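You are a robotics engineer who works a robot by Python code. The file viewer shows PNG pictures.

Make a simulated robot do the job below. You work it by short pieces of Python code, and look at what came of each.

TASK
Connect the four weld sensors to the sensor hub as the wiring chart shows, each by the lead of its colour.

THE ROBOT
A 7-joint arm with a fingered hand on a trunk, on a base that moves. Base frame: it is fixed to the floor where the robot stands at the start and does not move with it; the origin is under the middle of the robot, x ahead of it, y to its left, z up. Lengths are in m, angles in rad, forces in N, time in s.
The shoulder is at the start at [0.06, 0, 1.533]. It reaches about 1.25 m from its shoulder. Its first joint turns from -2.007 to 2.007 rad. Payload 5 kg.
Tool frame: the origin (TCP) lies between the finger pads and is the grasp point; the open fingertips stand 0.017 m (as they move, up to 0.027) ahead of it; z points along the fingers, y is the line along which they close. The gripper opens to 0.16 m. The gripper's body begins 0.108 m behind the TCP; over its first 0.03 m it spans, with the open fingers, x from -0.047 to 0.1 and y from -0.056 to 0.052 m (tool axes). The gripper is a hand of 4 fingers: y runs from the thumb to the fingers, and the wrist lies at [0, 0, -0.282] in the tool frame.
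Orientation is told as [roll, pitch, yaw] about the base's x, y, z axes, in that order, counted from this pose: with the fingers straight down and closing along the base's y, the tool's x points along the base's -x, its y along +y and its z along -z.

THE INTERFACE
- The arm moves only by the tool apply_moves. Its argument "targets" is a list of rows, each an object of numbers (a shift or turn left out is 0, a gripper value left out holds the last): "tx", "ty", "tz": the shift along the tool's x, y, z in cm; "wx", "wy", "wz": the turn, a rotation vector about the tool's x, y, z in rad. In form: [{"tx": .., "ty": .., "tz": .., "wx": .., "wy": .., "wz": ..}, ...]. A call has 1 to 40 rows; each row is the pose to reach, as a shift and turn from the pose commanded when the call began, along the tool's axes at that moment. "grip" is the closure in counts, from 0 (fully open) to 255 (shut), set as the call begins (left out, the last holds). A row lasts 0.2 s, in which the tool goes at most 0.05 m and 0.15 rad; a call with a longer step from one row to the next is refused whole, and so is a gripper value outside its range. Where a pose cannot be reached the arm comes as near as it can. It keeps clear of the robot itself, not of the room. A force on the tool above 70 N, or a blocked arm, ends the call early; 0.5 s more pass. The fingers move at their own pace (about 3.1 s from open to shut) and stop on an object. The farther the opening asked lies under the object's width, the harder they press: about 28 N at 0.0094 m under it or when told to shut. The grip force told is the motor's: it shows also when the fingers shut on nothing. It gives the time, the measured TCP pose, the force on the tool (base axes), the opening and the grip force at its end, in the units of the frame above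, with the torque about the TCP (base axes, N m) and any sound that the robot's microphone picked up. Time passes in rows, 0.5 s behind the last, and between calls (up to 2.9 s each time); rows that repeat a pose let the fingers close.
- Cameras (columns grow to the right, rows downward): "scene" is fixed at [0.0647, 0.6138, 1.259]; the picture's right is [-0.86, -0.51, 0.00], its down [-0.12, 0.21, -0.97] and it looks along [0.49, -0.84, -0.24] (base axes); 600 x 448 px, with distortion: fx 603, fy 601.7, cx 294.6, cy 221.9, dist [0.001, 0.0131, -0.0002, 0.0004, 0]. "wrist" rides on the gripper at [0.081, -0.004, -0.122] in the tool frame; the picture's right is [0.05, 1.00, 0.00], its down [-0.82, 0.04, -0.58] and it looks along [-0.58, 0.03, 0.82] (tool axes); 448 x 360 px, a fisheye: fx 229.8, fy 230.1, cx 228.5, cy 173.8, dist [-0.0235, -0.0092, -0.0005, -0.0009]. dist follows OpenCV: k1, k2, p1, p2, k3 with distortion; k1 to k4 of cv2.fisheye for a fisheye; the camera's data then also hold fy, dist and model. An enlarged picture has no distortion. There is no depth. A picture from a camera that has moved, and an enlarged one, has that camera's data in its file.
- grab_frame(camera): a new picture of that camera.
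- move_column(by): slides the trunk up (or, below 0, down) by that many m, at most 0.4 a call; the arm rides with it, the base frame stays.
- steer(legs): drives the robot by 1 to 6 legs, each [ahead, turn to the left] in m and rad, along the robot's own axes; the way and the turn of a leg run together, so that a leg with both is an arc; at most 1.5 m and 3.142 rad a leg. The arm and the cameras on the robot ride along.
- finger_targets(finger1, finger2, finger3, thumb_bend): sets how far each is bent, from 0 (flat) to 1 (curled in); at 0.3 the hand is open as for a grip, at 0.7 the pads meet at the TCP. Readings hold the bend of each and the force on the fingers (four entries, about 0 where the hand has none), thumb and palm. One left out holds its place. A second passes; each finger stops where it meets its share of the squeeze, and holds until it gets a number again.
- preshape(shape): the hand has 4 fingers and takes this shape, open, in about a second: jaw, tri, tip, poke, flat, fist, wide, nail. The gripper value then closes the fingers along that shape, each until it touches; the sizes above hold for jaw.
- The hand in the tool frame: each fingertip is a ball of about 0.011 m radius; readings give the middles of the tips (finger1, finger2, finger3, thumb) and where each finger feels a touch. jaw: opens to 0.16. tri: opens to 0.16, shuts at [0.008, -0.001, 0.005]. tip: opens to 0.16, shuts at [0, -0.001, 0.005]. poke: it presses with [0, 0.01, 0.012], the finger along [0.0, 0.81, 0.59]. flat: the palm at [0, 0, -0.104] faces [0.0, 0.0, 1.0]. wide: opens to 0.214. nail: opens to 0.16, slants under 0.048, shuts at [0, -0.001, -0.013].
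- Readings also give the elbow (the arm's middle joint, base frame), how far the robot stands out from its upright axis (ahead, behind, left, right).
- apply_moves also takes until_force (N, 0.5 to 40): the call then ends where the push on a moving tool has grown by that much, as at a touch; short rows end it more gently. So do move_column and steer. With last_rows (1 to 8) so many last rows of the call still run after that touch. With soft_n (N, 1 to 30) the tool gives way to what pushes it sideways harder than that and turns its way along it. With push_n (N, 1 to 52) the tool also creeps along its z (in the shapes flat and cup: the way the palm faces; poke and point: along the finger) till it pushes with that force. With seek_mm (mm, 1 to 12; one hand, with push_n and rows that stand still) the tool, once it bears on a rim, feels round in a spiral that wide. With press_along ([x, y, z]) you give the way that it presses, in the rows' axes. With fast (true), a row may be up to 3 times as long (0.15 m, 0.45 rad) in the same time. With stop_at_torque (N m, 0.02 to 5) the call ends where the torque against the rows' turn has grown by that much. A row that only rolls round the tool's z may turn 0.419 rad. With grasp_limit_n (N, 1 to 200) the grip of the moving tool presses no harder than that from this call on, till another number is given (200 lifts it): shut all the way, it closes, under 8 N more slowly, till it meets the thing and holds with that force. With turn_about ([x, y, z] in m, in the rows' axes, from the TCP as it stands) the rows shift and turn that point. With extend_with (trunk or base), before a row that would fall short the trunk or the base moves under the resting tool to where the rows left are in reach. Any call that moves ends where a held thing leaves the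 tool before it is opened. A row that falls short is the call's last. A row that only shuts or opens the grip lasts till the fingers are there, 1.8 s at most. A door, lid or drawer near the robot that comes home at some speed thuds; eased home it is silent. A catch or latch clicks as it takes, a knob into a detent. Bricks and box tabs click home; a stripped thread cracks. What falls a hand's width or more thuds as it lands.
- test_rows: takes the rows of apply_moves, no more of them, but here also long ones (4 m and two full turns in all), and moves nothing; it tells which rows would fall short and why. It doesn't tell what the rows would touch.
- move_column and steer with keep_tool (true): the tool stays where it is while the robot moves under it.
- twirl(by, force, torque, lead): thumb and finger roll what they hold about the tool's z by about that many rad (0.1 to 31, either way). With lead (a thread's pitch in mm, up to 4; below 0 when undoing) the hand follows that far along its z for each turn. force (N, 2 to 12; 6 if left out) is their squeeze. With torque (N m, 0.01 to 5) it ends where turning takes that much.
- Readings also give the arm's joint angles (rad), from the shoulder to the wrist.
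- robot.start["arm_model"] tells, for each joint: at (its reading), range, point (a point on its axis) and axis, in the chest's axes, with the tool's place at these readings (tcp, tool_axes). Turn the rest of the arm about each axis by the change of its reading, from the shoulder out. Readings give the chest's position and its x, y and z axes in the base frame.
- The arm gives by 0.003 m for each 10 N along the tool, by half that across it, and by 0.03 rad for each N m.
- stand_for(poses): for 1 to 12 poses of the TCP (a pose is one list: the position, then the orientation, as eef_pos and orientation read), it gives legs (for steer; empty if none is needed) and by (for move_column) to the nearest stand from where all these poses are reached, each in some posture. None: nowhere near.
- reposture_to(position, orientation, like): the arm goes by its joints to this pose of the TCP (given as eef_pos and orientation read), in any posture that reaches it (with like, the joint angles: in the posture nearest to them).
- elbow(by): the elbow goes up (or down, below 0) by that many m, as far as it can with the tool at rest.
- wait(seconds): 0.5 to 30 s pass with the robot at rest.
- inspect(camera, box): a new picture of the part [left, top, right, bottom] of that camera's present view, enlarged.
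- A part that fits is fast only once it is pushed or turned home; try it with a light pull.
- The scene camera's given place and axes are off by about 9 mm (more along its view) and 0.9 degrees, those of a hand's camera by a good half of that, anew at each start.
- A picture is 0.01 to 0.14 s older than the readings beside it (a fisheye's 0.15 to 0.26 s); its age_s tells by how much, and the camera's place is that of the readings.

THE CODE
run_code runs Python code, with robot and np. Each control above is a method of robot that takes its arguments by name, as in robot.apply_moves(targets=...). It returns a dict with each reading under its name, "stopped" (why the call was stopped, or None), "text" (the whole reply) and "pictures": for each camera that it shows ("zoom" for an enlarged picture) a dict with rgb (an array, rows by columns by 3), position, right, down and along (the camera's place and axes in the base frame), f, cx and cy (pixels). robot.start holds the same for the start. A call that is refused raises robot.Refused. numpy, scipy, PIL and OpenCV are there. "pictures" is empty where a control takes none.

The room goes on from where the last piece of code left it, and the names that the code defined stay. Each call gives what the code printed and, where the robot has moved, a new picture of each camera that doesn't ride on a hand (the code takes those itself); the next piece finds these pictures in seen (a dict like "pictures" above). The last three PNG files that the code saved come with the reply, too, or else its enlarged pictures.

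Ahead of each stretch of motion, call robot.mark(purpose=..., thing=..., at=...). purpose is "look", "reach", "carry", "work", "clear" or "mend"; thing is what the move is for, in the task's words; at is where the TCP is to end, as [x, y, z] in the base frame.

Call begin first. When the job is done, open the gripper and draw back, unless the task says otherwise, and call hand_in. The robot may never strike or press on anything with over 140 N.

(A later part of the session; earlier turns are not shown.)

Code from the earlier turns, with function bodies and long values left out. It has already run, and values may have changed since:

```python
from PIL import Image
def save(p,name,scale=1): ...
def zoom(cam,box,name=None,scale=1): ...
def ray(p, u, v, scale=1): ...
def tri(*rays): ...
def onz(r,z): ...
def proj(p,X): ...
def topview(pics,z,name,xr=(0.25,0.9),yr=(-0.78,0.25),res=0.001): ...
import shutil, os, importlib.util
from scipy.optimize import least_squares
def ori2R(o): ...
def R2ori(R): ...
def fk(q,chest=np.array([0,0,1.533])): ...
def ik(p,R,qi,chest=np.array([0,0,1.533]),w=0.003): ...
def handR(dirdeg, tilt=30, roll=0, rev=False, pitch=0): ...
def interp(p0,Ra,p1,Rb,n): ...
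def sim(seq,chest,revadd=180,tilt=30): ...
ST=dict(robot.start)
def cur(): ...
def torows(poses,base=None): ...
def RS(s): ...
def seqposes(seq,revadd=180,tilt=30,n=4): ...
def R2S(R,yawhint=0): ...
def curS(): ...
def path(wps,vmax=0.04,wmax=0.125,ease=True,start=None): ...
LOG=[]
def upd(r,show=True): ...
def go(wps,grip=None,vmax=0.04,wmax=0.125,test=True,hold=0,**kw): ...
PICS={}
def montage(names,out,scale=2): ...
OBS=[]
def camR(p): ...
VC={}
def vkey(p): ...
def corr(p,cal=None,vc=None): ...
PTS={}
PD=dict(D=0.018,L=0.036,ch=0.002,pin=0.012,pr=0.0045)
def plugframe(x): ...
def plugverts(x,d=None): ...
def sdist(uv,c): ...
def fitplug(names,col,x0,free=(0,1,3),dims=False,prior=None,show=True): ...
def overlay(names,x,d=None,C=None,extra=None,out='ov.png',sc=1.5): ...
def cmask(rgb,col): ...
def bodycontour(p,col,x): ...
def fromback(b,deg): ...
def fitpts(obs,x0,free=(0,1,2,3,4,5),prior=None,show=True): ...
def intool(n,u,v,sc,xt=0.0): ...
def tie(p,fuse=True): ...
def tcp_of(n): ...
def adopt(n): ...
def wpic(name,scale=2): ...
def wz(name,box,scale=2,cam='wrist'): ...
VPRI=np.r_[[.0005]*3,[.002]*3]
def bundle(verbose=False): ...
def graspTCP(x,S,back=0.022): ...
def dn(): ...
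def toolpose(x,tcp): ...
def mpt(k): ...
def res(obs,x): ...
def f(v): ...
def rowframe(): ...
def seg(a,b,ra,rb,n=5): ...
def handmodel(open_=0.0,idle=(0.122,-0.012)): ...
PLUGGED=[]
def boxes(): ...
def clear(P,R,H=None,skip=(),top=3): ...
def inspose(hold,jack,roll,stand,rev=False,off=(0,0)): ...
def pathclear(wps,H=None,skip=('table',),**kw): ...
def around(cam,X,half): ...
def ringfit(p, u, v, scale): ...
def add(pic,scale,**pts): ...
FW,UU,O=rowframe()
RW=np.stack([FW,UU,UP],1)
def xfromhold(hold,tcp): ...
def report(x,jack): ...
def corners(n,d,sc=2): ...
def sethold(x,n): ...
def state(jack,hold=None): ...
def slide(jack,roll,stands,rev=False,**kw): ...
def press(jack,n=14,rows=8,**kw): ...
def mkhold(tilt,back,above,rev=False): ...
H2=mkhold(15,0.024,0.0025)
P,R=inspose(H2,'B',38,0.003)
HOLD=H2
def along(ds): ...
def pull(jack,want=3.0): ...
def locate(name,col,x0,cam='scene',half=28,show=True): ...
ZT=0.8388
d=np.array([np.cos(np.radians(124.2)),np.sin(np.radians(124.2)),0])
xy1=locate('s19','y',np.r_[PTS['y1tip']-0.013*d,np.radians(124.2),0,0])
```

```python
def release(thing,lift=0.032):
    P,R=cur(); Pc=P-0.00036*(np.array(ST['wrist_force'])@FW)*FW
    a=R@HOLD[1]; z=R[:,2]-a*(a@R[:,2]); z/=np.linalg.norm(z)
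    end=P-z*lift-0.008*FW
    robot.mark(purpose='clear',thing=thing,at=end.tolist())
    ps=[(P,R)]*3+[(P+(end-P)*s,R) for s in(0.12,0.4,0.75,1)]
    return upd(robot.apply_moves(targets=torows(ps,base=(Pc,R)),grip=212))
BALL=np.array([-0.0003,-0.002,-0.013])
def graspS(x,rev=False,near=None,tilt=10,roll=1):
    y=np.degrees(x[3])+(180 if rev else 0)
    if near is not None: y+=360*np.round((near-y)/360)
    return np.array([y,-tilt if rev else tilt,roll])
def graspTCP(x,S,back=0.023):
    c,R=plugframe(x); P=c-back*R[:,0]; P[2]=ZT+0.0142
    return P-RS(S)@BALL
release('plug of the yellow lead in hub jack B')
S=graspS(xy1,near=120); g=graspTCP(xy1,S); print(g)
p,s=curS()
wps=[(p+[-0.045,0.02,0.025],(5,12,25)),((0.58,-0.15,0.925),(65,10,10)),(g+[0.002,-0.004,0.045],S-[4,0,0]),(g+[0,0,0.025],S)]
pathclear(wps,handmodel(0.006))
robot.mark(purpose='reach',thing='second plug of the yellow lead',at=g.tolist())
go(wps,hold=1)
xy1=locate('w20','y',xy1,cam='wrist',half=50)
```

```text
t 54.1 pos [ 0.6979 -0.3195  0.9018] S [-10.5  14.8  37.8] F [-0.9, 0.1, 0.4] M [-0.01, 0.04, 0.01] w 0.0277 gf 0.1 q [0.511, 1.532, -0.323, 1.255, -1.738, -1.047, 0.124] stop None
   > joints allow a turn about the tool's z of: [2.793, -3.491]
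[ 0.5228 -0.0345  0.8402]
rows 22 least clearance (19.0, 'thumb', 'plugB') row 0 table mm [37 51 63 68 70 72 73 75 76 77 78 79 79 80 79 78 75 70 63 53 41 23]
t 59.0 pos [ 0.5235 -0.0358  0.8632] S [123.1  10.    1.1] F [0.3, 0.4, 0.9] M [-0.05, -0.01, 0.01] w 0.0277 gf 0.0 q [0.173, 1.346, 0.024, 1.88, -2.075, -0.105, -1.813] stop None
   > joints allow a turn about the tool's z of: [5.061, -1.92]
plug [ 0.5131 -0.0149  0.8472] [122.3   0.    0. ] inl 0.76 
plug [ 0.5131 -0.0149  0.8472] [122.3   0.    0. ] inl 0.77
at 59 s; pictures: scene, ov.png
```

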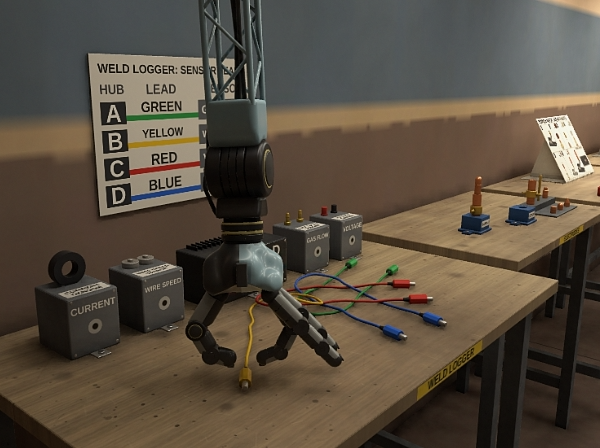

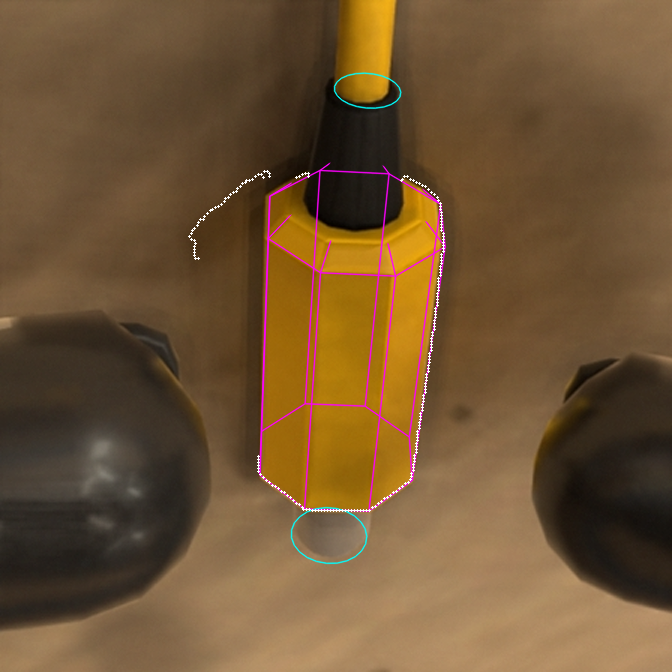

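```python
def grasp(x,name,rev=False,tilt=10,roll=1,back=0.023):
    adopt(name); p,s=curS(); S=graspS(x,rev,near=s[0],tilt=tilt,roll=roll); g=graspTCP(x,S,back); R=RS(S)
    h=p[2]-g[2]; ps=[]
    for k,hh in enumerate(list(np.linspace(h,0.003,max(2,int(np.ceil((h-0.003)/0.005))+1))[1:])+list(np.arange(0.0018,-0.005,-0.0012))):
        w=min(1,(k+1)/3); ps.append((np.r_[p[:2]+(g[:2]-p[:2])*w,g[2]+hh],RS(s+(S-s)*w)))
    upd(robot.apply_moves(targets=torows(ps),until_force=2.5)); print('target',g)
    return g
def shut():
    upd(robot.apply_moves(targets=[{}]*3,push_n=3,press_along=dn(),grip=255)); print(ST['fingertips'],ST['finger forces'])
    upd(robot.finger_targets(finger1=0,finger3=0)); print(ST['fingertips'],ST['finger forces'])
g=grasp(xy1,'w20')
if abs(cur()[0][2]-g[2])<0.002: shut()
wz('w21',[170,115,300,235]); wz('s21',around('scene',g+[0,0,0.01],30),2,cam='scene')
```

```text
t 61.7 pos [ 0.5227 -0.0341  0.8386] S [122.6  10.1   0.7] F [1.1, 0.1, 0.8] M [-0.01, -0.04, -0.01] w 0.0265 gf 0.0 q [0.211, 1.396, 0.063, 1.845, -2.073, -0.065, -1.836] stop stopped in row 11: the force on the tool changed by as much as was asked; the commanded pose now lies on the row's line, as far along as the tool got
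   > touch: [-, [0.0055, 0.0177, -0.0003], -, [0.0079, -0.017, -0.0021]]
   > joints allow a turn about the tool's z of: [5.061, -1.92]
   > stopped in row 11: the force on the tool changed by as much as was asked; the commanded pose now lies on the row's line, as far along as the tool got
target [ 0.5224 -0.0339  0.8402]
t 63.2 pos [ 0.5207 -0.0348  0.8384] S [122.4   9.9   1.4] F [-1.3, -0.3, 4.3] M [-0.33, 0.46, 0.0] w 0.0112 gf 27.8 q [0.187, 1.396, 0.04, 1.843, -2.065, -0.079, -1.82] stop None
   > mean force: [-1.07, -0.92, 3.53]
   > touch: [[0.0315, 0.1208, -0.0033], [0.0006, 0.0073, -0.0131], [-0.0286, 0.1095, 0.0067], [-0.0004, -0.0102, -0.0137]]
   > joints allow a turn about the tool's z of: [5.061, -1.92]
[[0.0299, 0.1202, -0.0124], [0.0004, 0.0135, -0.0126], [-0.0297, 0.109, -0.0017], [-0.0002, -0.019, -0.0144]] [3.3, 23.1, 1.8, 0.0, 22.9, 0.1]
t 64.1 pos [ 0.522  -0.0337  0.838 ] S [122.7  10.1   0.7] F [-0.5, 0.5, 1.5] M [0.01, -0.01, 0.01] w 0.1348 gf 24.4 q [0.209, 1.398, 0.063, 1.843, -2.073, -0.065, -1.836] stop None
   > mean force: [-0.3, -0.27, 2.11]
   > touch: [-, [-0.0002, 0.0066, -0.0127], -, [0.0001, -0.0106, -0.0133]]
[[0.0307, 0.1267, -0.0185], [0.0004, 0.0135, -0.0126], [-0.0301, 0.1188, -0.0097], [-0.0002, -0.019, -0.0144]] [0.0, 24.2, 0.0, 0.0, 24.8, 0.0]
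at 64 s; pictures: scene, w21.png, s21.png
```

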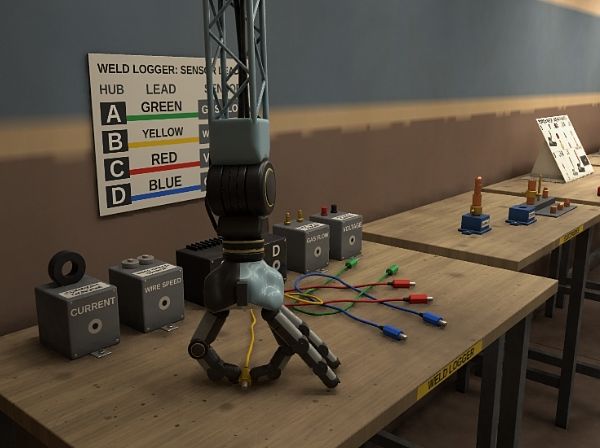

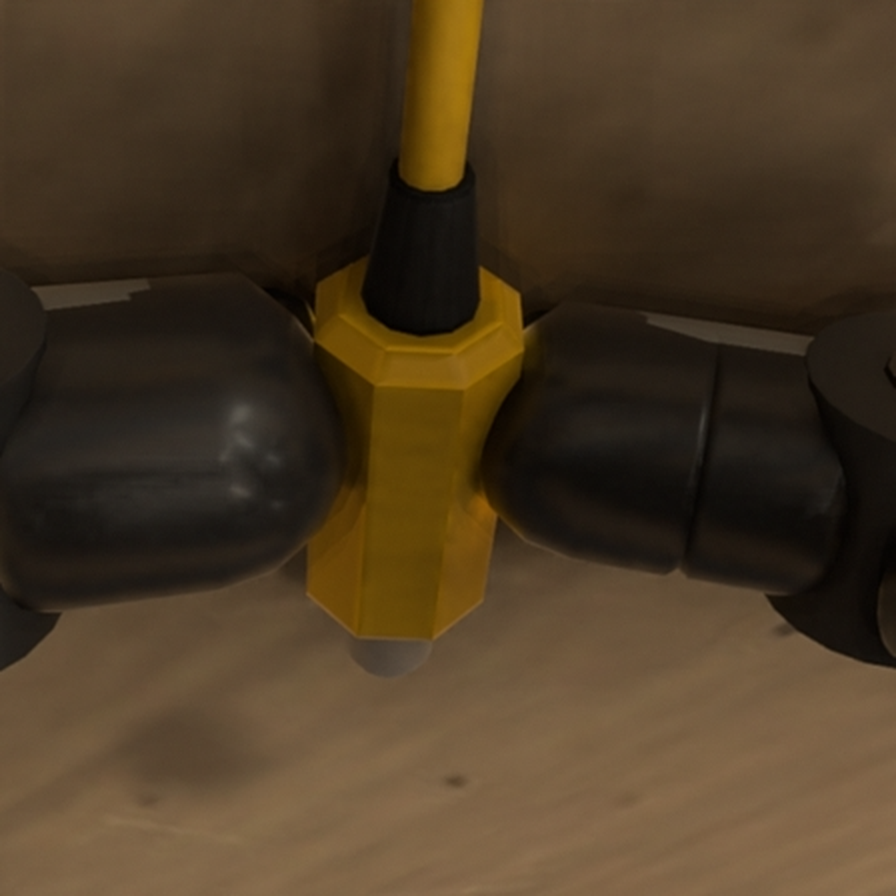

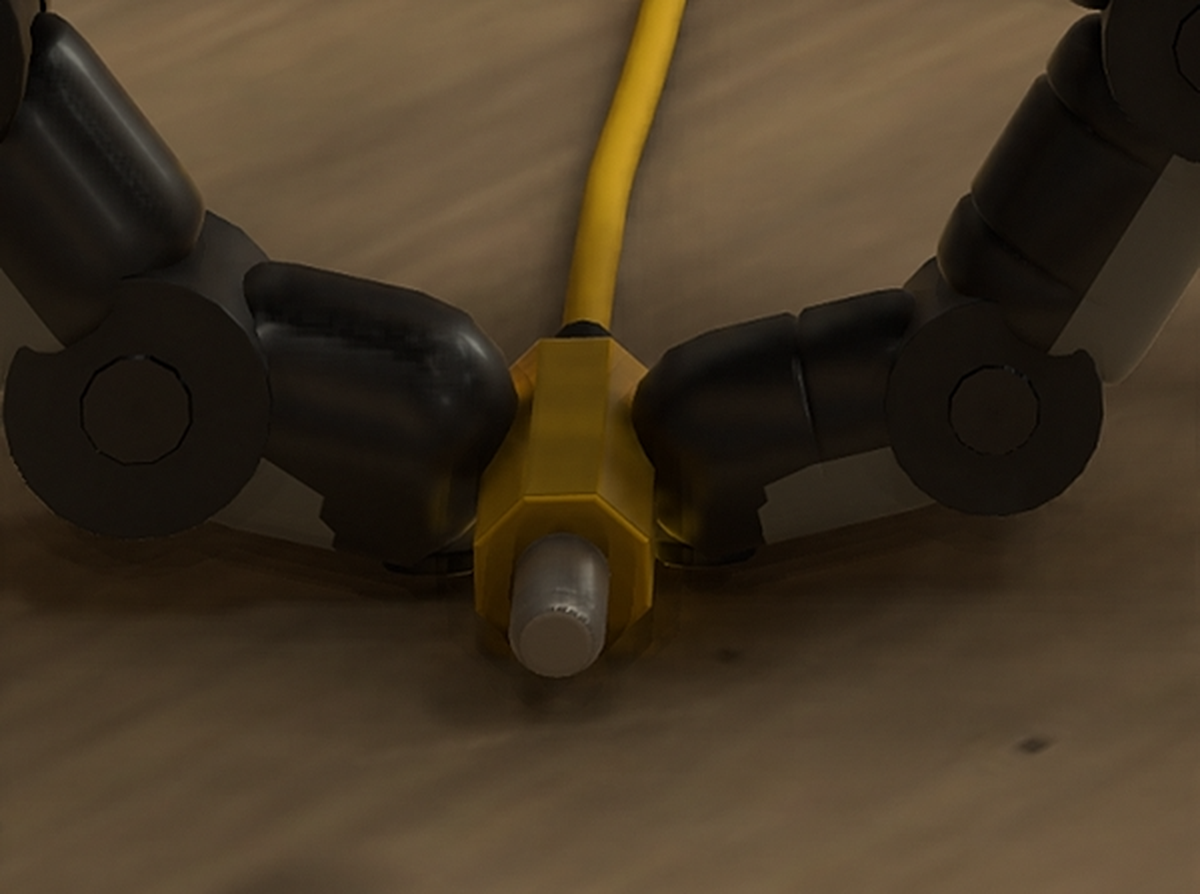

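```python
wo=corners('w21',dict(r1=(463,390),r2=(374,386),r0=(523,350),r3=(315,340),r7=(521,293),r4=(316,283),f1=(433,639),f2=(358,637),f0=(484,599),f3=(307,593),back=(432,175)))
xb=fitpts(wo,xy1,show=False); HOLD=sethold(xb,'w21'); print(HOLD)
P,R=inspose(HOLD,'WIRE',30,0.026); S=R2S(R,0); print(clear(*inspose(HOLD,'WIRE',30,0),top=5))
p,s=curS()
wps=[(p+[0.001,-0.001,0.016],s),(p+[0.03,-0.012,0.05],(s[0]-25,10,6)),((0.635,-0.085,0.905),(40,10,20)),(P-0.022*FW+[0,0.004,0.006],S+[7,0,-1]),(P,S)]
pathclear(wps)
robot.mark(purpose='carry',thing='second plug of the yellow lead to the wire speed sensor',at=P.tolist())
go(wps,hold=1); print(ST['finger forces'])
def look(n,jack):
    wz('w'+n,around('wrist',PTS[jack]-0.028*FW,85)); wz('s'+n,around('scene',PTS[jack]-0.025*FW,37),2,cam='scene')
look('22','WIRE')
```

```text
plug [ 0.5126 -0.0154  0.847 ] [122.3   0.3   0.6] res mm [ 0.1 -0.   0.  -0.   0.1  0.  -0.2  0.  -0.1  0.1  0.1  0.1  0.   0.  -0.  -0.1  0.   0.  -0.  -0.1 -0.  -0.1]
(array([-0.0218, -0.0014, -0.0048]), array([-0.9853, -0.0064,  0.1708]))
[(2.4, 'f3', 'cur'), (7.5, 'thumb', 'wire'), (10.0, 'f2', 'wire'), (11.4, 'palm', 'hub'), (15.7, 'thumb', 'table')]
rows 21 least clearance (12.5, 'f3', 'cur') row 20 table mm [15 35 42 45 48 50 51 53 53 54 54 53 52 50 47 42 37 31 25 19 16]
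t 68.8 pos [ 0.7147 -0.1116  0.8772] S [-10.    9.9  29.8] F [-0.1, -0.3, -0.3] M [0.01, -0.01, 0.01] w 0.1337 gf 23.7 q [0.182, 1.454, -0.264, 1.525, -1.52, -0.775, 0.049] stop None
   > touch: [-, [0.0003, 0.0069, -0.0136], -, [-0.0004, -0.0101, -0.0135]]
   > joints allow a turn about the tool's z of: [2.967, -3.316]
[0.0, 23.8, 0.0, 0.0, 23.7, 0.0]
at 69 s; pictures: scene, w22.png, s22.png
```

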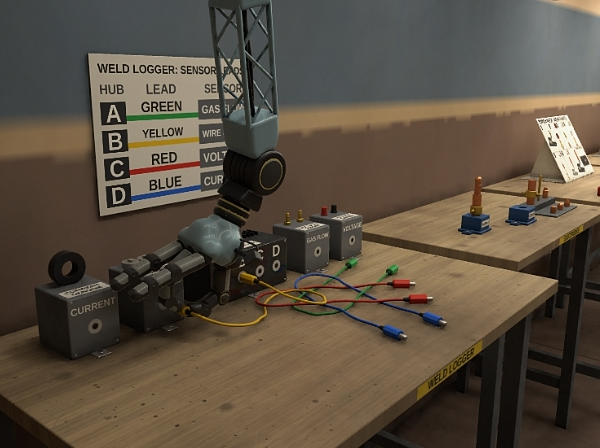

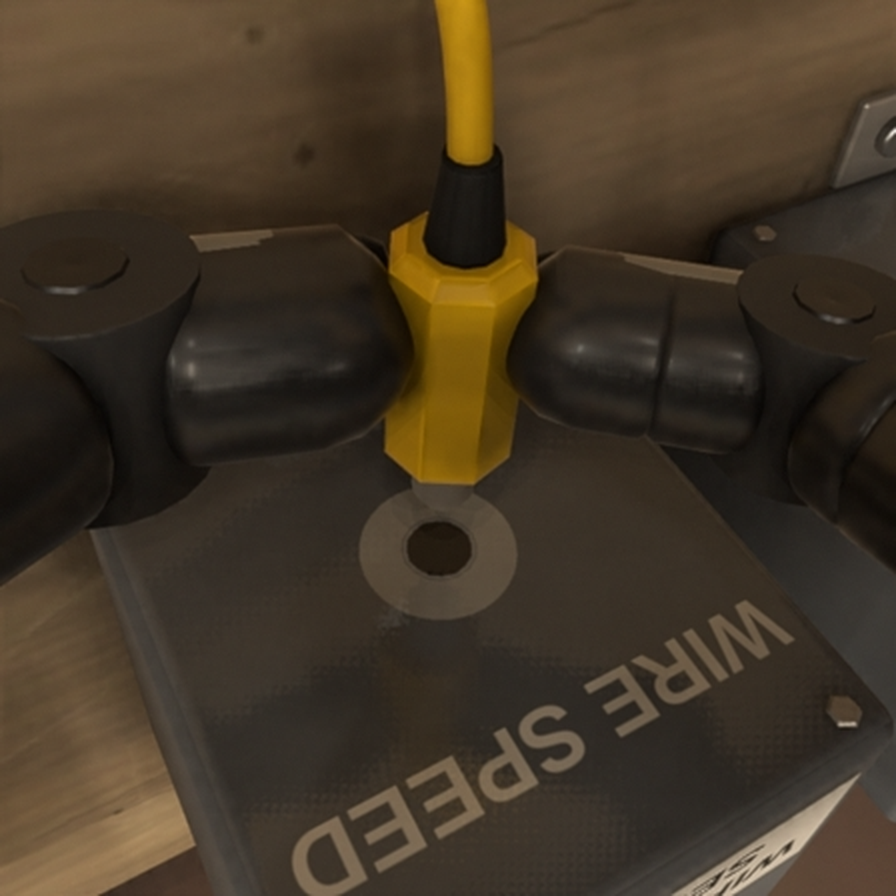

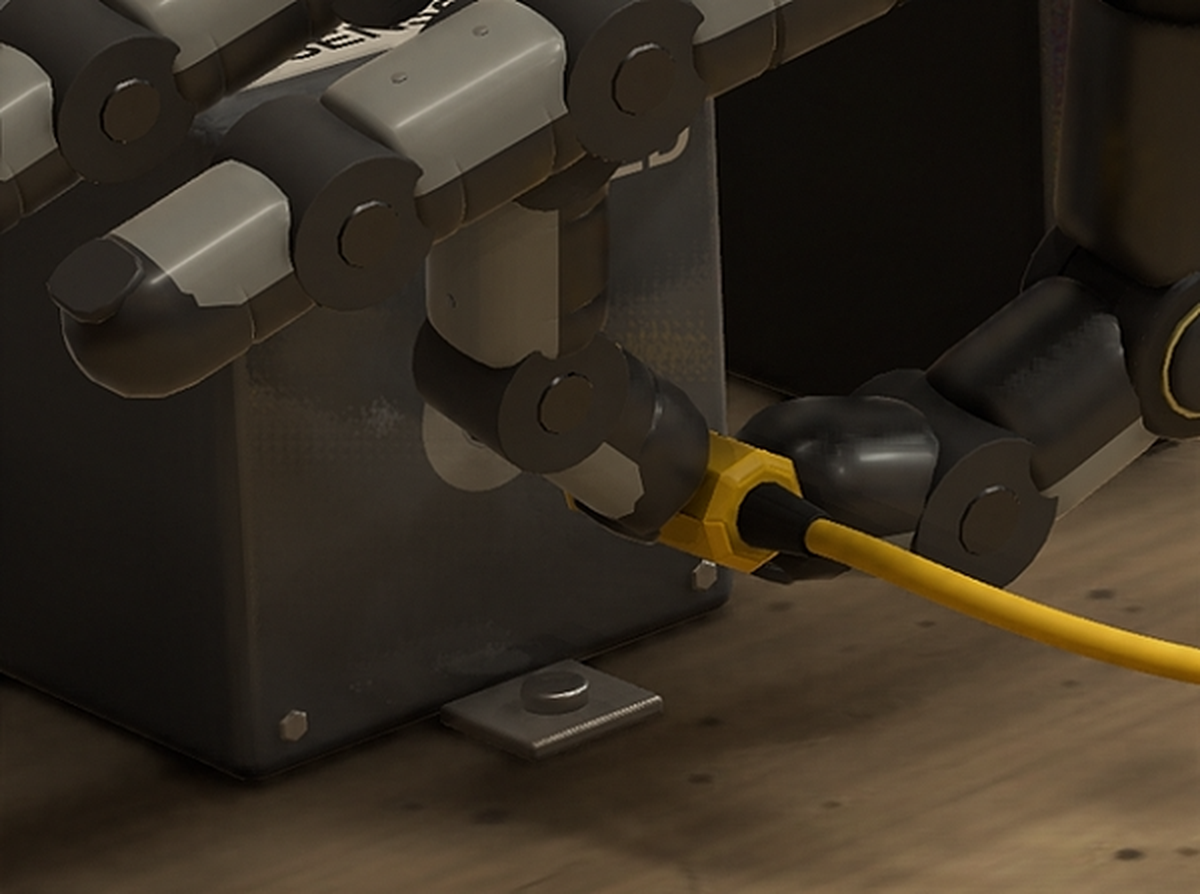

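```python
def localise(n):
    # view correction only, landmarks fixed
    p=PICS[n]; k=vkey(p); ob=[o for o in OBS if PICS[o[0]].get('cam')=='wrist' and vkey(PICS[o[0]])==k and o[1] in PTS]
    def f(v):
        return np.concatenate([(proj(corr(PICS[o[0]],None,{k:v}),PTS[o[1]])[0]-o[2:4])/o[4] for o in ob]+[v/VPRI])
    s=least_squares(f,np.zeros(6),x_scale=1e-3,loss='soft_l1',f_scale=2); VC[k]=s.x; print('view',s.x,'res',np.round(s.fun[:-6],1))
add('w22',2,WIRE=(439,548),wireTL=(844,711),curBR=(765,233)); localise('w22')
wo=corners('w22',dict(r1=(498,307),r2=(431,303),r0=(537,275),r3=(388,267),r7=(537,237),r4=(391,231),f1=(473,485),f2=(420,481),f0=(510,455),f3=(385,450),back=(472,153)))
x0=xfromhold(HOLD,tcp_of('w22')); report(x0,'WIRE')
xb=fitpts(wo+corners('s22',dict(back=(815,537))),x0,show=False); report(xb,'WIRE'); HOLD=sethold(xb,'w22'); print(HOLD,ST['fingertips'])
print(clear(*inspose(HOLD,'WIRE',33,0),top=5))
```

```text
w22 WIRE [-1.   0.7] r 0.0122 inl 0.86
view [ 0.0005 -0.0002  0.0006  0.0001 -0.0002 -0.0014] res [ 0.7  0.2 -0.1 -0.7 -1.3  0.4]
tip-jack (fw,left,up) mm [-13.6   0.1  -0.5] axis off deg [ 0.  -0.1]
plug [ 0.7336 -0.1206  0.8835] [-10.5   0.1  30. ] res mm [-0.2 -0.2  0.1 -0.1  0.2  0.3  0.1  0.3 -0.2  0.1  0.1 -0.   0.1 -0.2  0.   0.   0.   0.1 -0.1 -0.   0.1 -0.2  0.1  0.1]
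tip-jack (fw,left,up) mm [-14.    0.   -0.4] axis off deg [-0.1  0.1]
(array([-0.0214, -0.0015, -0.005 ]), array([-0.986 , -0.0069,  0.1665])) [[0.0295, 0.1261, -0.0169], [0.0004, 0.0135, -0.0126], [-0.0301, 0.1188, -0.0097], [-0.0002, -0.019, -0.0144]]
[(5.2, 'palm', 'hub'), (7.0, 'thumb', 'wire'), (7.6, 'f3', 'cur'), (9.5, 'f2', 'wire'), (13.5, 'thumb', 'table')]
at 69 s; pictures: none, as the robot has not moved
```

```python
def depth(jack):
    P,R=cur(); return (P+R@HOLD[0]-PTS[jack])@FW
def insert(jack,roll,thing,rev=False,n=19,rows=8):
    robot.mark(purpose='work',thing=thing,at=inspose(HOLD,jack,roll,0,rev)[0].tolist())
    s0=-depth(jack)
    slide(jack,roll,[s0-(s0-0.016)*0.4,s0-(s0-0.016)*0.75]+list(np.arange(0.016,-0.0021,-0.002)),rev,until_force=6)
    if depth(jack)>-0.0095:
        r=press(jack,n,rows); return 'snap' in r['text']
    return False
def pull(jack,want=4.5):
    f=-(np.array(ST['wrist_force'])@FW); d=(f+want)*0.00046
    r=upd(robot.apply_moves(targets=along([-d*s for s in(0.3,0.6,0.85,1,1,1)]))); state(jack); return r
ok=insert('WIRE',32,'plug of the yellow lead into the wire speed sensor'); print(ok)
look('23','WIRE')
```

```text
t 71.4 pos [ 0.7354 -0.1161  0.8778] S [-10.    9.7  31.9] F [-1.6, 0.7, 0.4] M [-0.04, -0.07, 0.0] w 0.1337 gf 24.0 q [0.192, 1.477, -0.271, 1.452, -1.569, -0.82, 0.12] stop stopped in row 10: the force on the tool changed by as much as was asked; the commanded pose now lies on the row's line, as far along as the tool got
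   > touch: [-, [-0.0001, 0.0067, -0.0134], -, [0.0001, -0.0097, -0.0123]]
   > joints allow a turn about the tool's z of: [2.793, -3.142]
   > stopped in row 10: the force on the tool changed by as much as was asked; the commanded pose now lies on the row's line, as far along as the tool got
front-jack mm [-6.  -0.8  0.3] F(fw,l,up) [-1.7  0.4  0.4] fingers [0.0, 24.0, 0.0, 0.0, 23.1, 0.0]
t 73.2 pos [ 0.7416 -0.1173  0.8773] S [-10.3   9.7  31.9] F [-19.3, 4.5, 1.5] M [-0.02, -0.23, -0.15] w 0.1336 gf 24.7 q [0.19, 1.485, -0.274, 1.428, -1.58, -0.824, 0.147] stop None
   > mean force: [-12.66, 2.79, 0.27]
   > touch: [-, [-0.0001, 0.0071, -0.0129], -, [0.0003, -0.0097, -0.0129]]
   > joints allow a turn about the tool's z of: [2.793, -3.142]
   > heard: snap
front-jack mm [ 0.3 -0.9 -0.2] F(fw,l,up) [-19.8   0.9   1.5] fingers [0.1, 24.7, 0.0, 0.0, 23.4, 0.0]
True
at 73 s; pictures: scene, w23.png, s23.png
```

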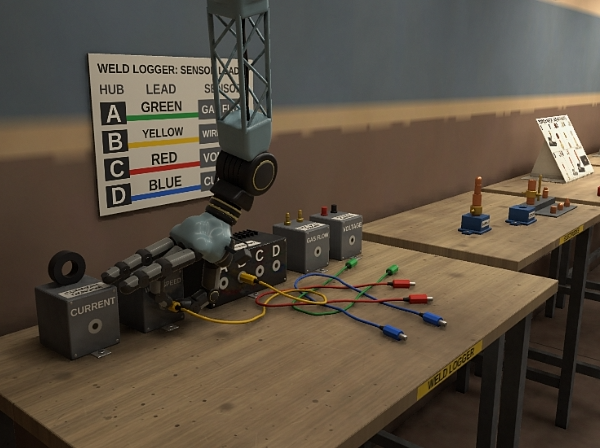

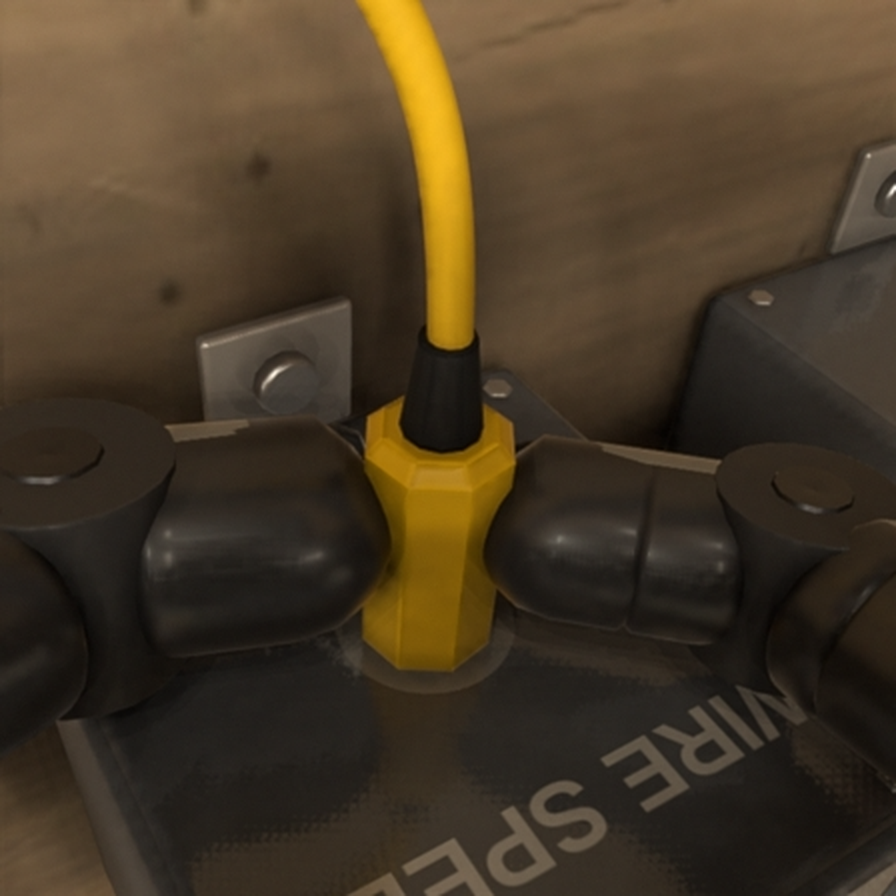

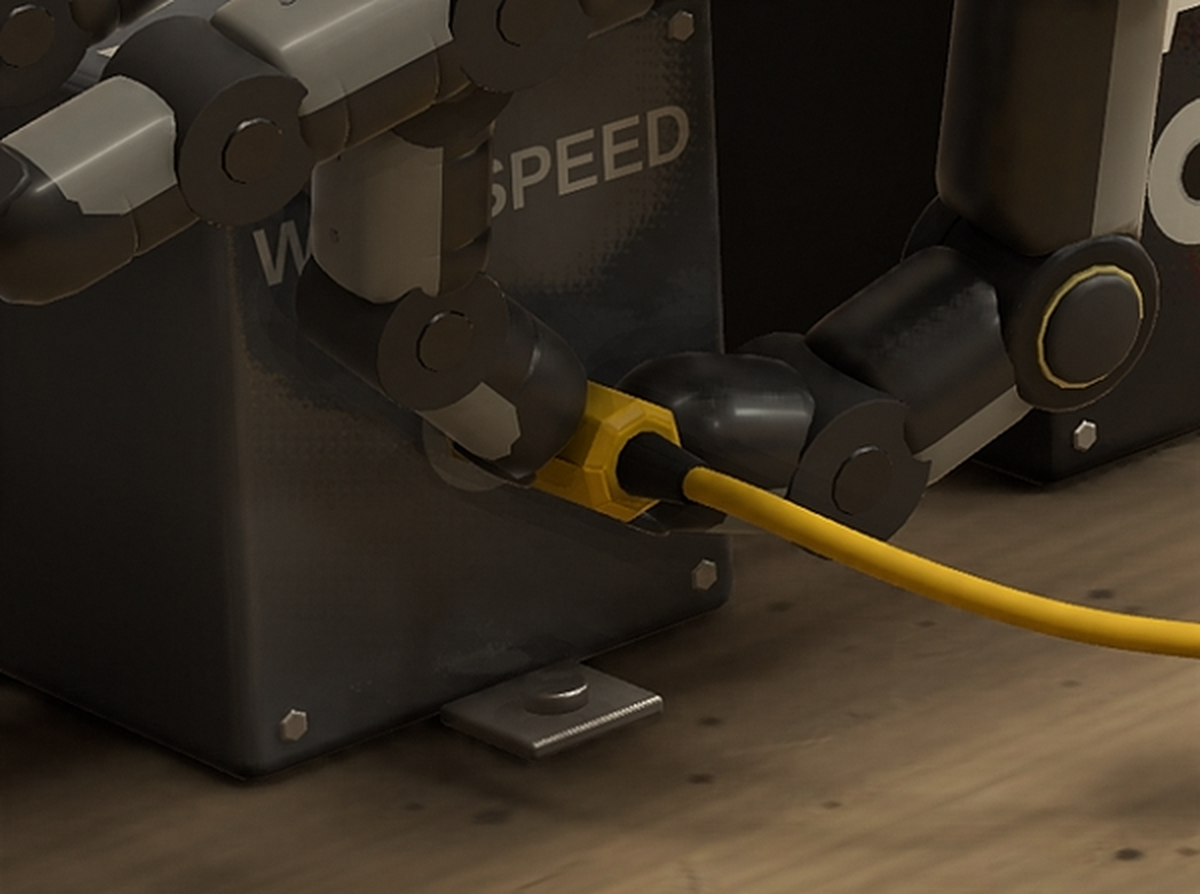

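```python
pull('WIRE'); PLUGGED.append('WIRE')
wz('s24',[225,245,405,345],2,cam='scene'); wz('s24b',[330,250,470,345],0,cam='scene')
def top(names,name='top.png',z=0.843,**kw): topview([corr(PICS[n]) for n in names],z,name,xr=(0.3,0.8),yr=(-0.75,-0.05),res=0.0006)
top(['s24b','s24'])
```

```text
t 74.5 pos [ 0.7401 -0.1157  0.8775] S [-10.    9.9  31.9] F [5.0, -0.9, -0.1] M [0.01, 0.02, 0.02] w 0.1337 gf 23.2 q [0.19, 1.482, -0.274, 1.436, -1.576, -0.824, 0.136] stop None
   > mean force: [5.07, -0.27, -0.11]
   > touch: [-, [0.0003, 0.0077, -0.0115], -, [-0.0008, -0.0097, -0.0129]]
   > joints allow a turn about the tool's z of: [2.793, -3.142]
front-jack mm [-1.5  0.4  0.1] F(fw,l,up) [ 5.1  0.  -0.1] fingers [0.0, 23.6, 0.1, 0.1, 22.5, 0.0]
at 75 s; pictures: scene, s24.png, top.png
```

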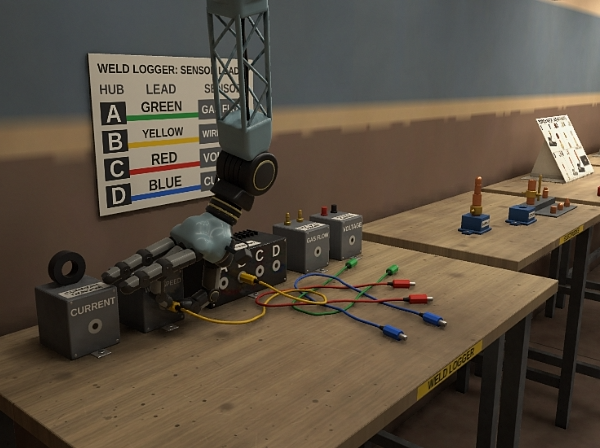

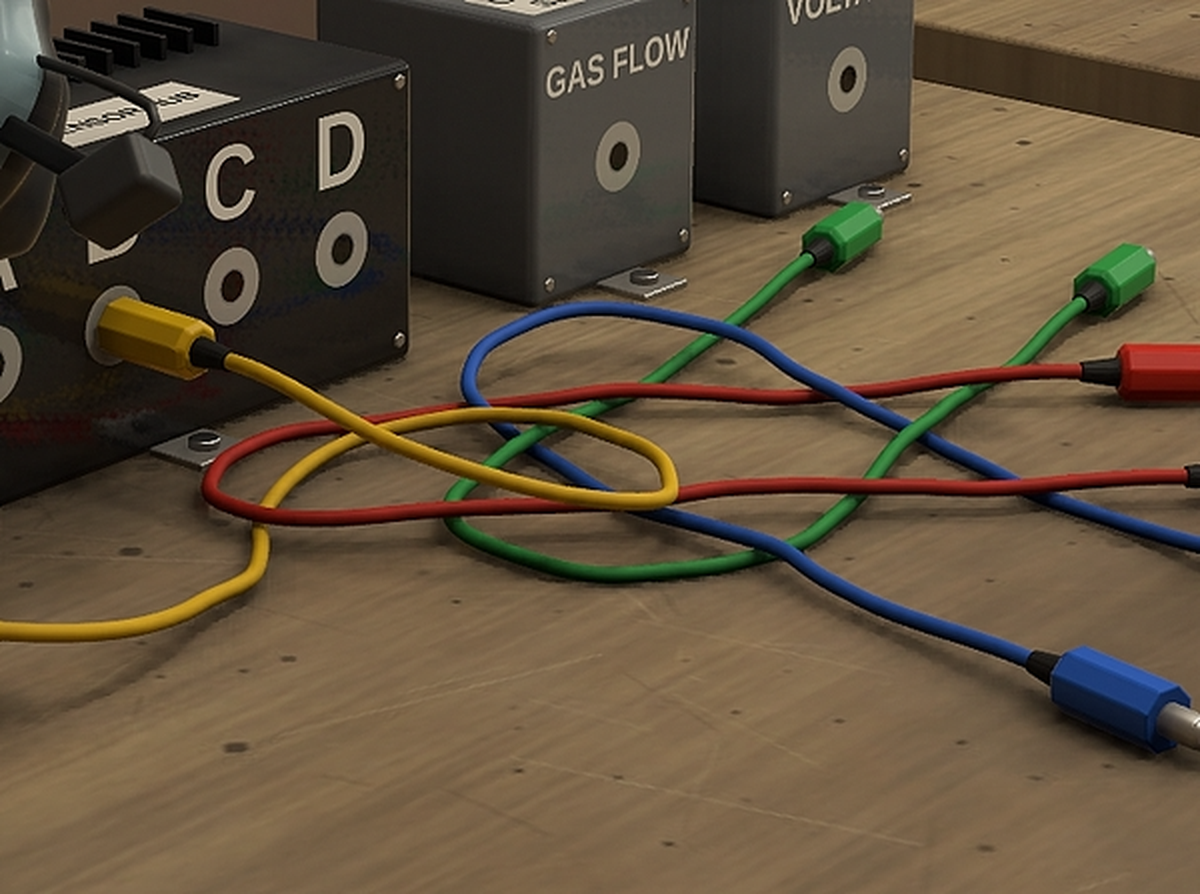

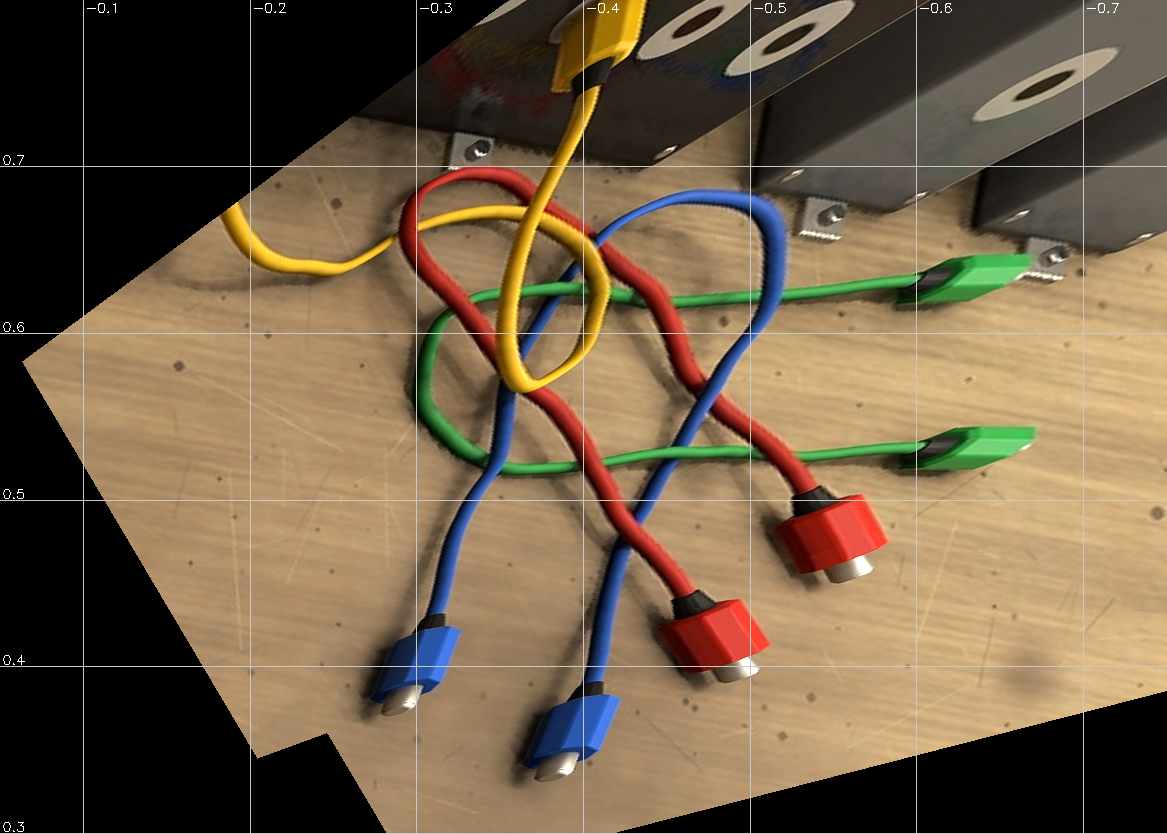

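```python
def fromback(b,deg): 
    a=np.radians(deg); return np.r_[b+0.046*np.array([np.cos(a),np.sin(a),0]),a,0,0]
XP={}
for n,deg in dict(r2=-146,r1=-146,b1=160,b2=160,g1=-88,g2=-88).items():
    XP[n]=locate('s25'+n,n[0],fromback(PTS[n+'back'],deg),half=20,show=False); overlay(['s25'+n],XP[n],out='o'+n+'.png',sc=0.8)
ims=[np.array(Image.open('o'+n+'.png')) for n in XP]; [os.remove('o'+n+'.png') for n in XP]
Image.fromarray(np.concatenate([np.concatenate(ims[:3],1),np.concatenate(ims[3:],1)],0)).save('ov.png')
def looseclear(P,R,skip,H=None):
    out=[]
    for n,x in XP.items():
        if n==skip: continue
        c,Rp=plugframe(x); A=c+np.linspace(-0.04,0.01,11)[:,None]*Rp[:,0]
        for hn,S in (H or handmodel(0.007)).items():
            X=P+S[:,:3]@R.T; d=np.linalg.norm(X[:,None]-A[None],axis=2)-S[:,3:]-0.009; out.append((round(float(d.min())*1000,1),hn,n))
    return sorted(out)[:3]
S=graspS(XP['r2'],near=-146); g=graspTCP(XP['r2'],S); print(looseclear(g,RS(S),'r2'),looseclear(g,RS(S),'r2',handmodel(0,(0.108,-0.002))))
```

```text
plug [ 0.4008 -0.4753  0.8472] [-146.    0.    0.] inl 0.71 
plug [ 0.4008 -0.4753  0.8472] [-146.    0.    0.] inl 0.72 
plug [ 0.4604 -0.544   0.8472] [-150.6    0.     0. ] inl 0.84 
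plug [ 0.4604 -0.544   0.8472] [-150.6    0.     0. ] inl 0.84 
plug [ 0.343  -0.3754  0.8472] [156.7   0.    0. ] inl 0.85 
plug [ 0.343  -0.3754  0.8472] [156.7   0.    0. ] inl 0.85 
plug [ 0.3825 -0.2833  0.8472] [158.2   0.    0. ] inl 0.67 
plug [ 0.3825 -0.2833  0.8472] [158.2   0.    0. ] inl 0.67 
plug [ 0.6271 -0.6298  0.8472] [-87.5   0.    0. ] inl 0.81 
plug [ 0.6271 -0.6298  0.8472] [-87.5   0.    0. ] inl 0.81 
plug [ 0.5262 -0.6322  0.8472] [-89.8   0.    0. ] inl 0.95 
plug [ 0.5262 -0.6322  0.8472] [-89.8   0.    0. ] inl 0.95 
[(4.0, 'f1', 'r1'), (7.1, 'thumb', 'b1'), (13.7, 'f3', 'r1')] [(-10.0, 'f1', 'r1'), (-0.5, 'f3', 'r1'), (12.6, 'thumb', 'b1')]
at 75 s; pictures: ov.png
```

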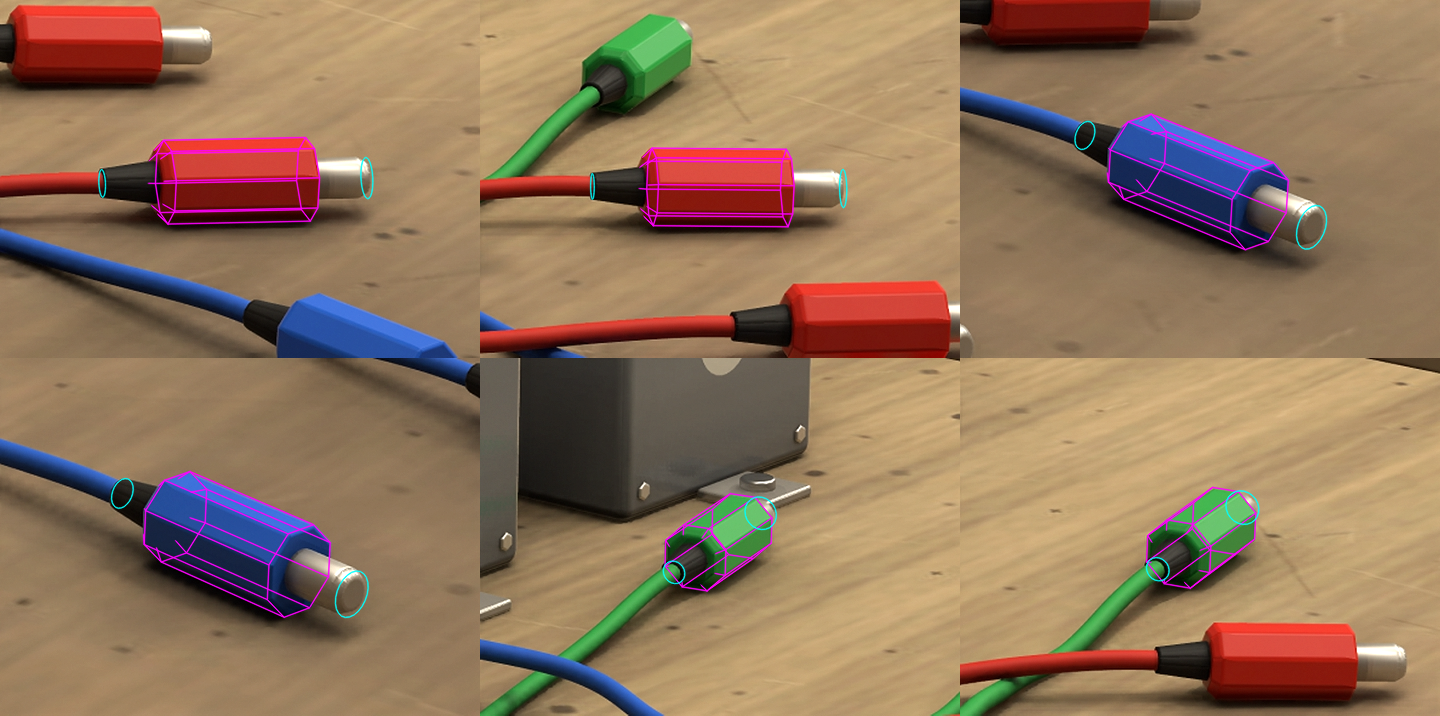

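```python
def shut():
    d=np.array(dn())*0.04
    upd(robot.apply_moves(targets=[dict(tx=d[0]*s,ty=d[1]*s,tz=d[2]*s) for s in(0.5,1,1)],grip=255)); print(ST['fingertips'],ST['finger forces'])
    upd(robot.finger_targets(finger1=0,finger3=0)); print(ST['fingertips'],ST['finger forces'])
release('plug of the yellow lead in the wire speed sensor')
S=graspS(XP['r2'],near=-146); S[0]=-148; g=graspTCP(XP['r2'],S); print(g)
p,s=curS()
wps=[(p+[-0.05,-0.02,0.03],(-22,10,24)),((0.55,-0.30,0.935),(-85,10,10)),(g+[0.008,0.008,0.05],S+[5,0,0]),(g+[0,0,0.027],S)]
pathclear(wps,handmodel(0.006))
robot.mark(purpose='reach',thing='plug of the red lead',at=g.tolist())
r=go(wps,hold=1)
if r: XP['r2']=locate('w26','r',XP['r2'],cam='wrist',half=55)
```

```text
t 76.4 pos [ 0.7285 -0.1316  0.904 ] S [-10.    9.9  32. ] F [0.4, 0.0, -0.5] M [-0.02, -0.01, -0.01] w 0.0286 gf 0.1 q [0.202, 1.428, -0.29, 1.501, -1.583, -0.843, 0.113] stop None
   > joints allow a turn about the tool's z of: [2.793, -3.142]
[ 0.4194 -0.4654  0.8402]
rows 21 least clearance (29.8, 'f2', 'plugWIRE') row 0 table mm [49 70 76 79 81 82 84 85 86 87 89 90 90 89 87 83 77 68 57 43 25]
t 81.3 pos [ 0.4185 -0.4649  0.8696] S [-147.9    9.7    1.1] F [0.0, -0.3, 0.1] M [-0.01, 0.0, -0.04] w 0.0285 gf 0.1 q [0.714, 1.36, -0.136, 1.684, -0.284, 0.133, 0.55] stop None
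   > joints allow a turn about the tool's z of: [3.84, -4.363]
plug [ 0.3993 -0.4752  0.8472] [-145.6    0.     0. ] inl 0.99 
plug [ 0.3993 -0.4752  0.8472] [-145.6    0.     0. ] inl 0.99
at 81 s; pictures: scene, ov.png
```

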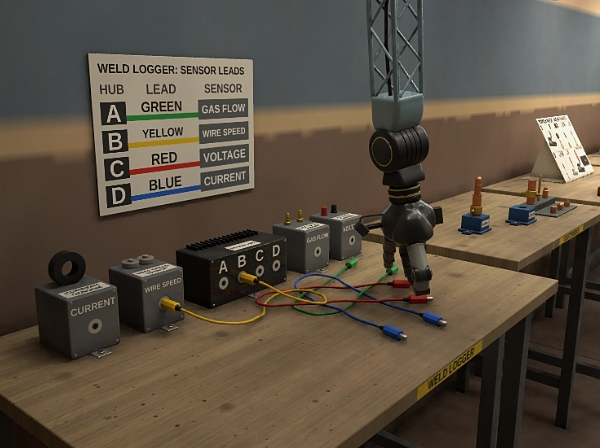

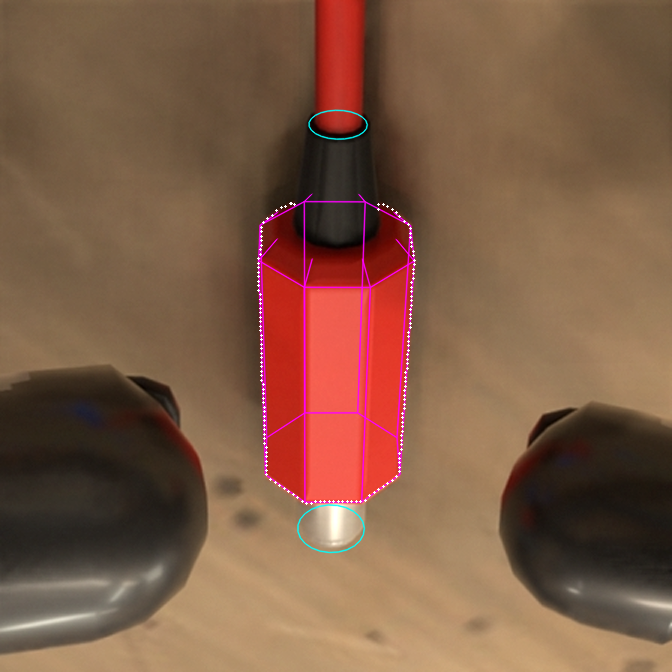

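```python
g=grasp(XP['r2'],'w26')
if abs(cur()[0][2]-g[2]+0.001)<0.0025: shut()
wz('w27',[170,115,300,235])
```

```text
t 83.8 pos [ 0.418  -0.4661  0.8395] S [-145.9   10.3    1.1] F [1.0, -0.8, 2.8] M [-0.16, -0.2, -0.01] w 0.0255 gf 6.3 q [0.705, 1.417, -0.145, 1.634, -0.291, 0.12, 0.538] stop stopped in row 10: the force on the tool changed by as much as was asked; the commanded pose now lies on the row's line, as far along as the tool got
   > touch: [[0.0319, 0.1206, -0.0041], -, -, -]
   > joints allow a turn about the tool's z of: [3.84, -4.363]
   > stopped in row 10: the force on the tool changed by as much as was asked; the commanded pose now lies on the row's line, as far along as the tool got
target [ 0.418  -0.4651  0.8402]
t 85.3 pos [ 0.42   -0.4674  0.8407] S [-145.9   10.1    1.7] F [1.1, -2.1, 3.8] M [-0.33, -0.34, 0.0] w 0.0107 gf 28.0 q [0.7, 1.415, -0.15, 1.641, -0.29, 0.106, 0.541] stop None
   > touch: [[0.0316, 0.12, -0.0015], [-0.0001, 0.0079, -0.0133], [-0.0291, 0.1061, 0.0089], [-0.0005, -0.0091, -0.0147]]
   > joints allow a turn about the tool's z of: [3.84, -4.363]
[[0.0299, 0.1181, -0.0103], [0.0005, 0.0148, -0.0137], [-0.0298, 0.106, -0.0001], [-0.0007, -0.0186, -0.0146]] [3.5, 24.1, 1.1, 0.1, 24.1, 0.0]
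t 86.2 pos [ 0.4183 -0.4676  0.839 ] S [-145.8   10.3    1. ] F [0.3, 0.3, -0.8] M [-0.04, -0.03, -0.04] w 0.1314 gf 23.9 q [0.703, 1.419, -0.145, 1.632, -0.291, 0.124, 0.538] stop None
   > mean force: [0.42, -0.44, 1.37]
   > touch: [-, [-0.0005, 0.0088, -0.0131], -, [-0.0005, -0.0096, -0.0135]]
[[0.0295, 0.1242, -0.0153], [0.0005, 0.0148, -0.0137], [-0.03, 0.1174, -0.009], [-0.0007, -0.0186, -0.0146]] [0.1, 24.4, 0.0, 0.1, 24.3, 0.1]
at 86 s; pictures: scene, w27.png
```

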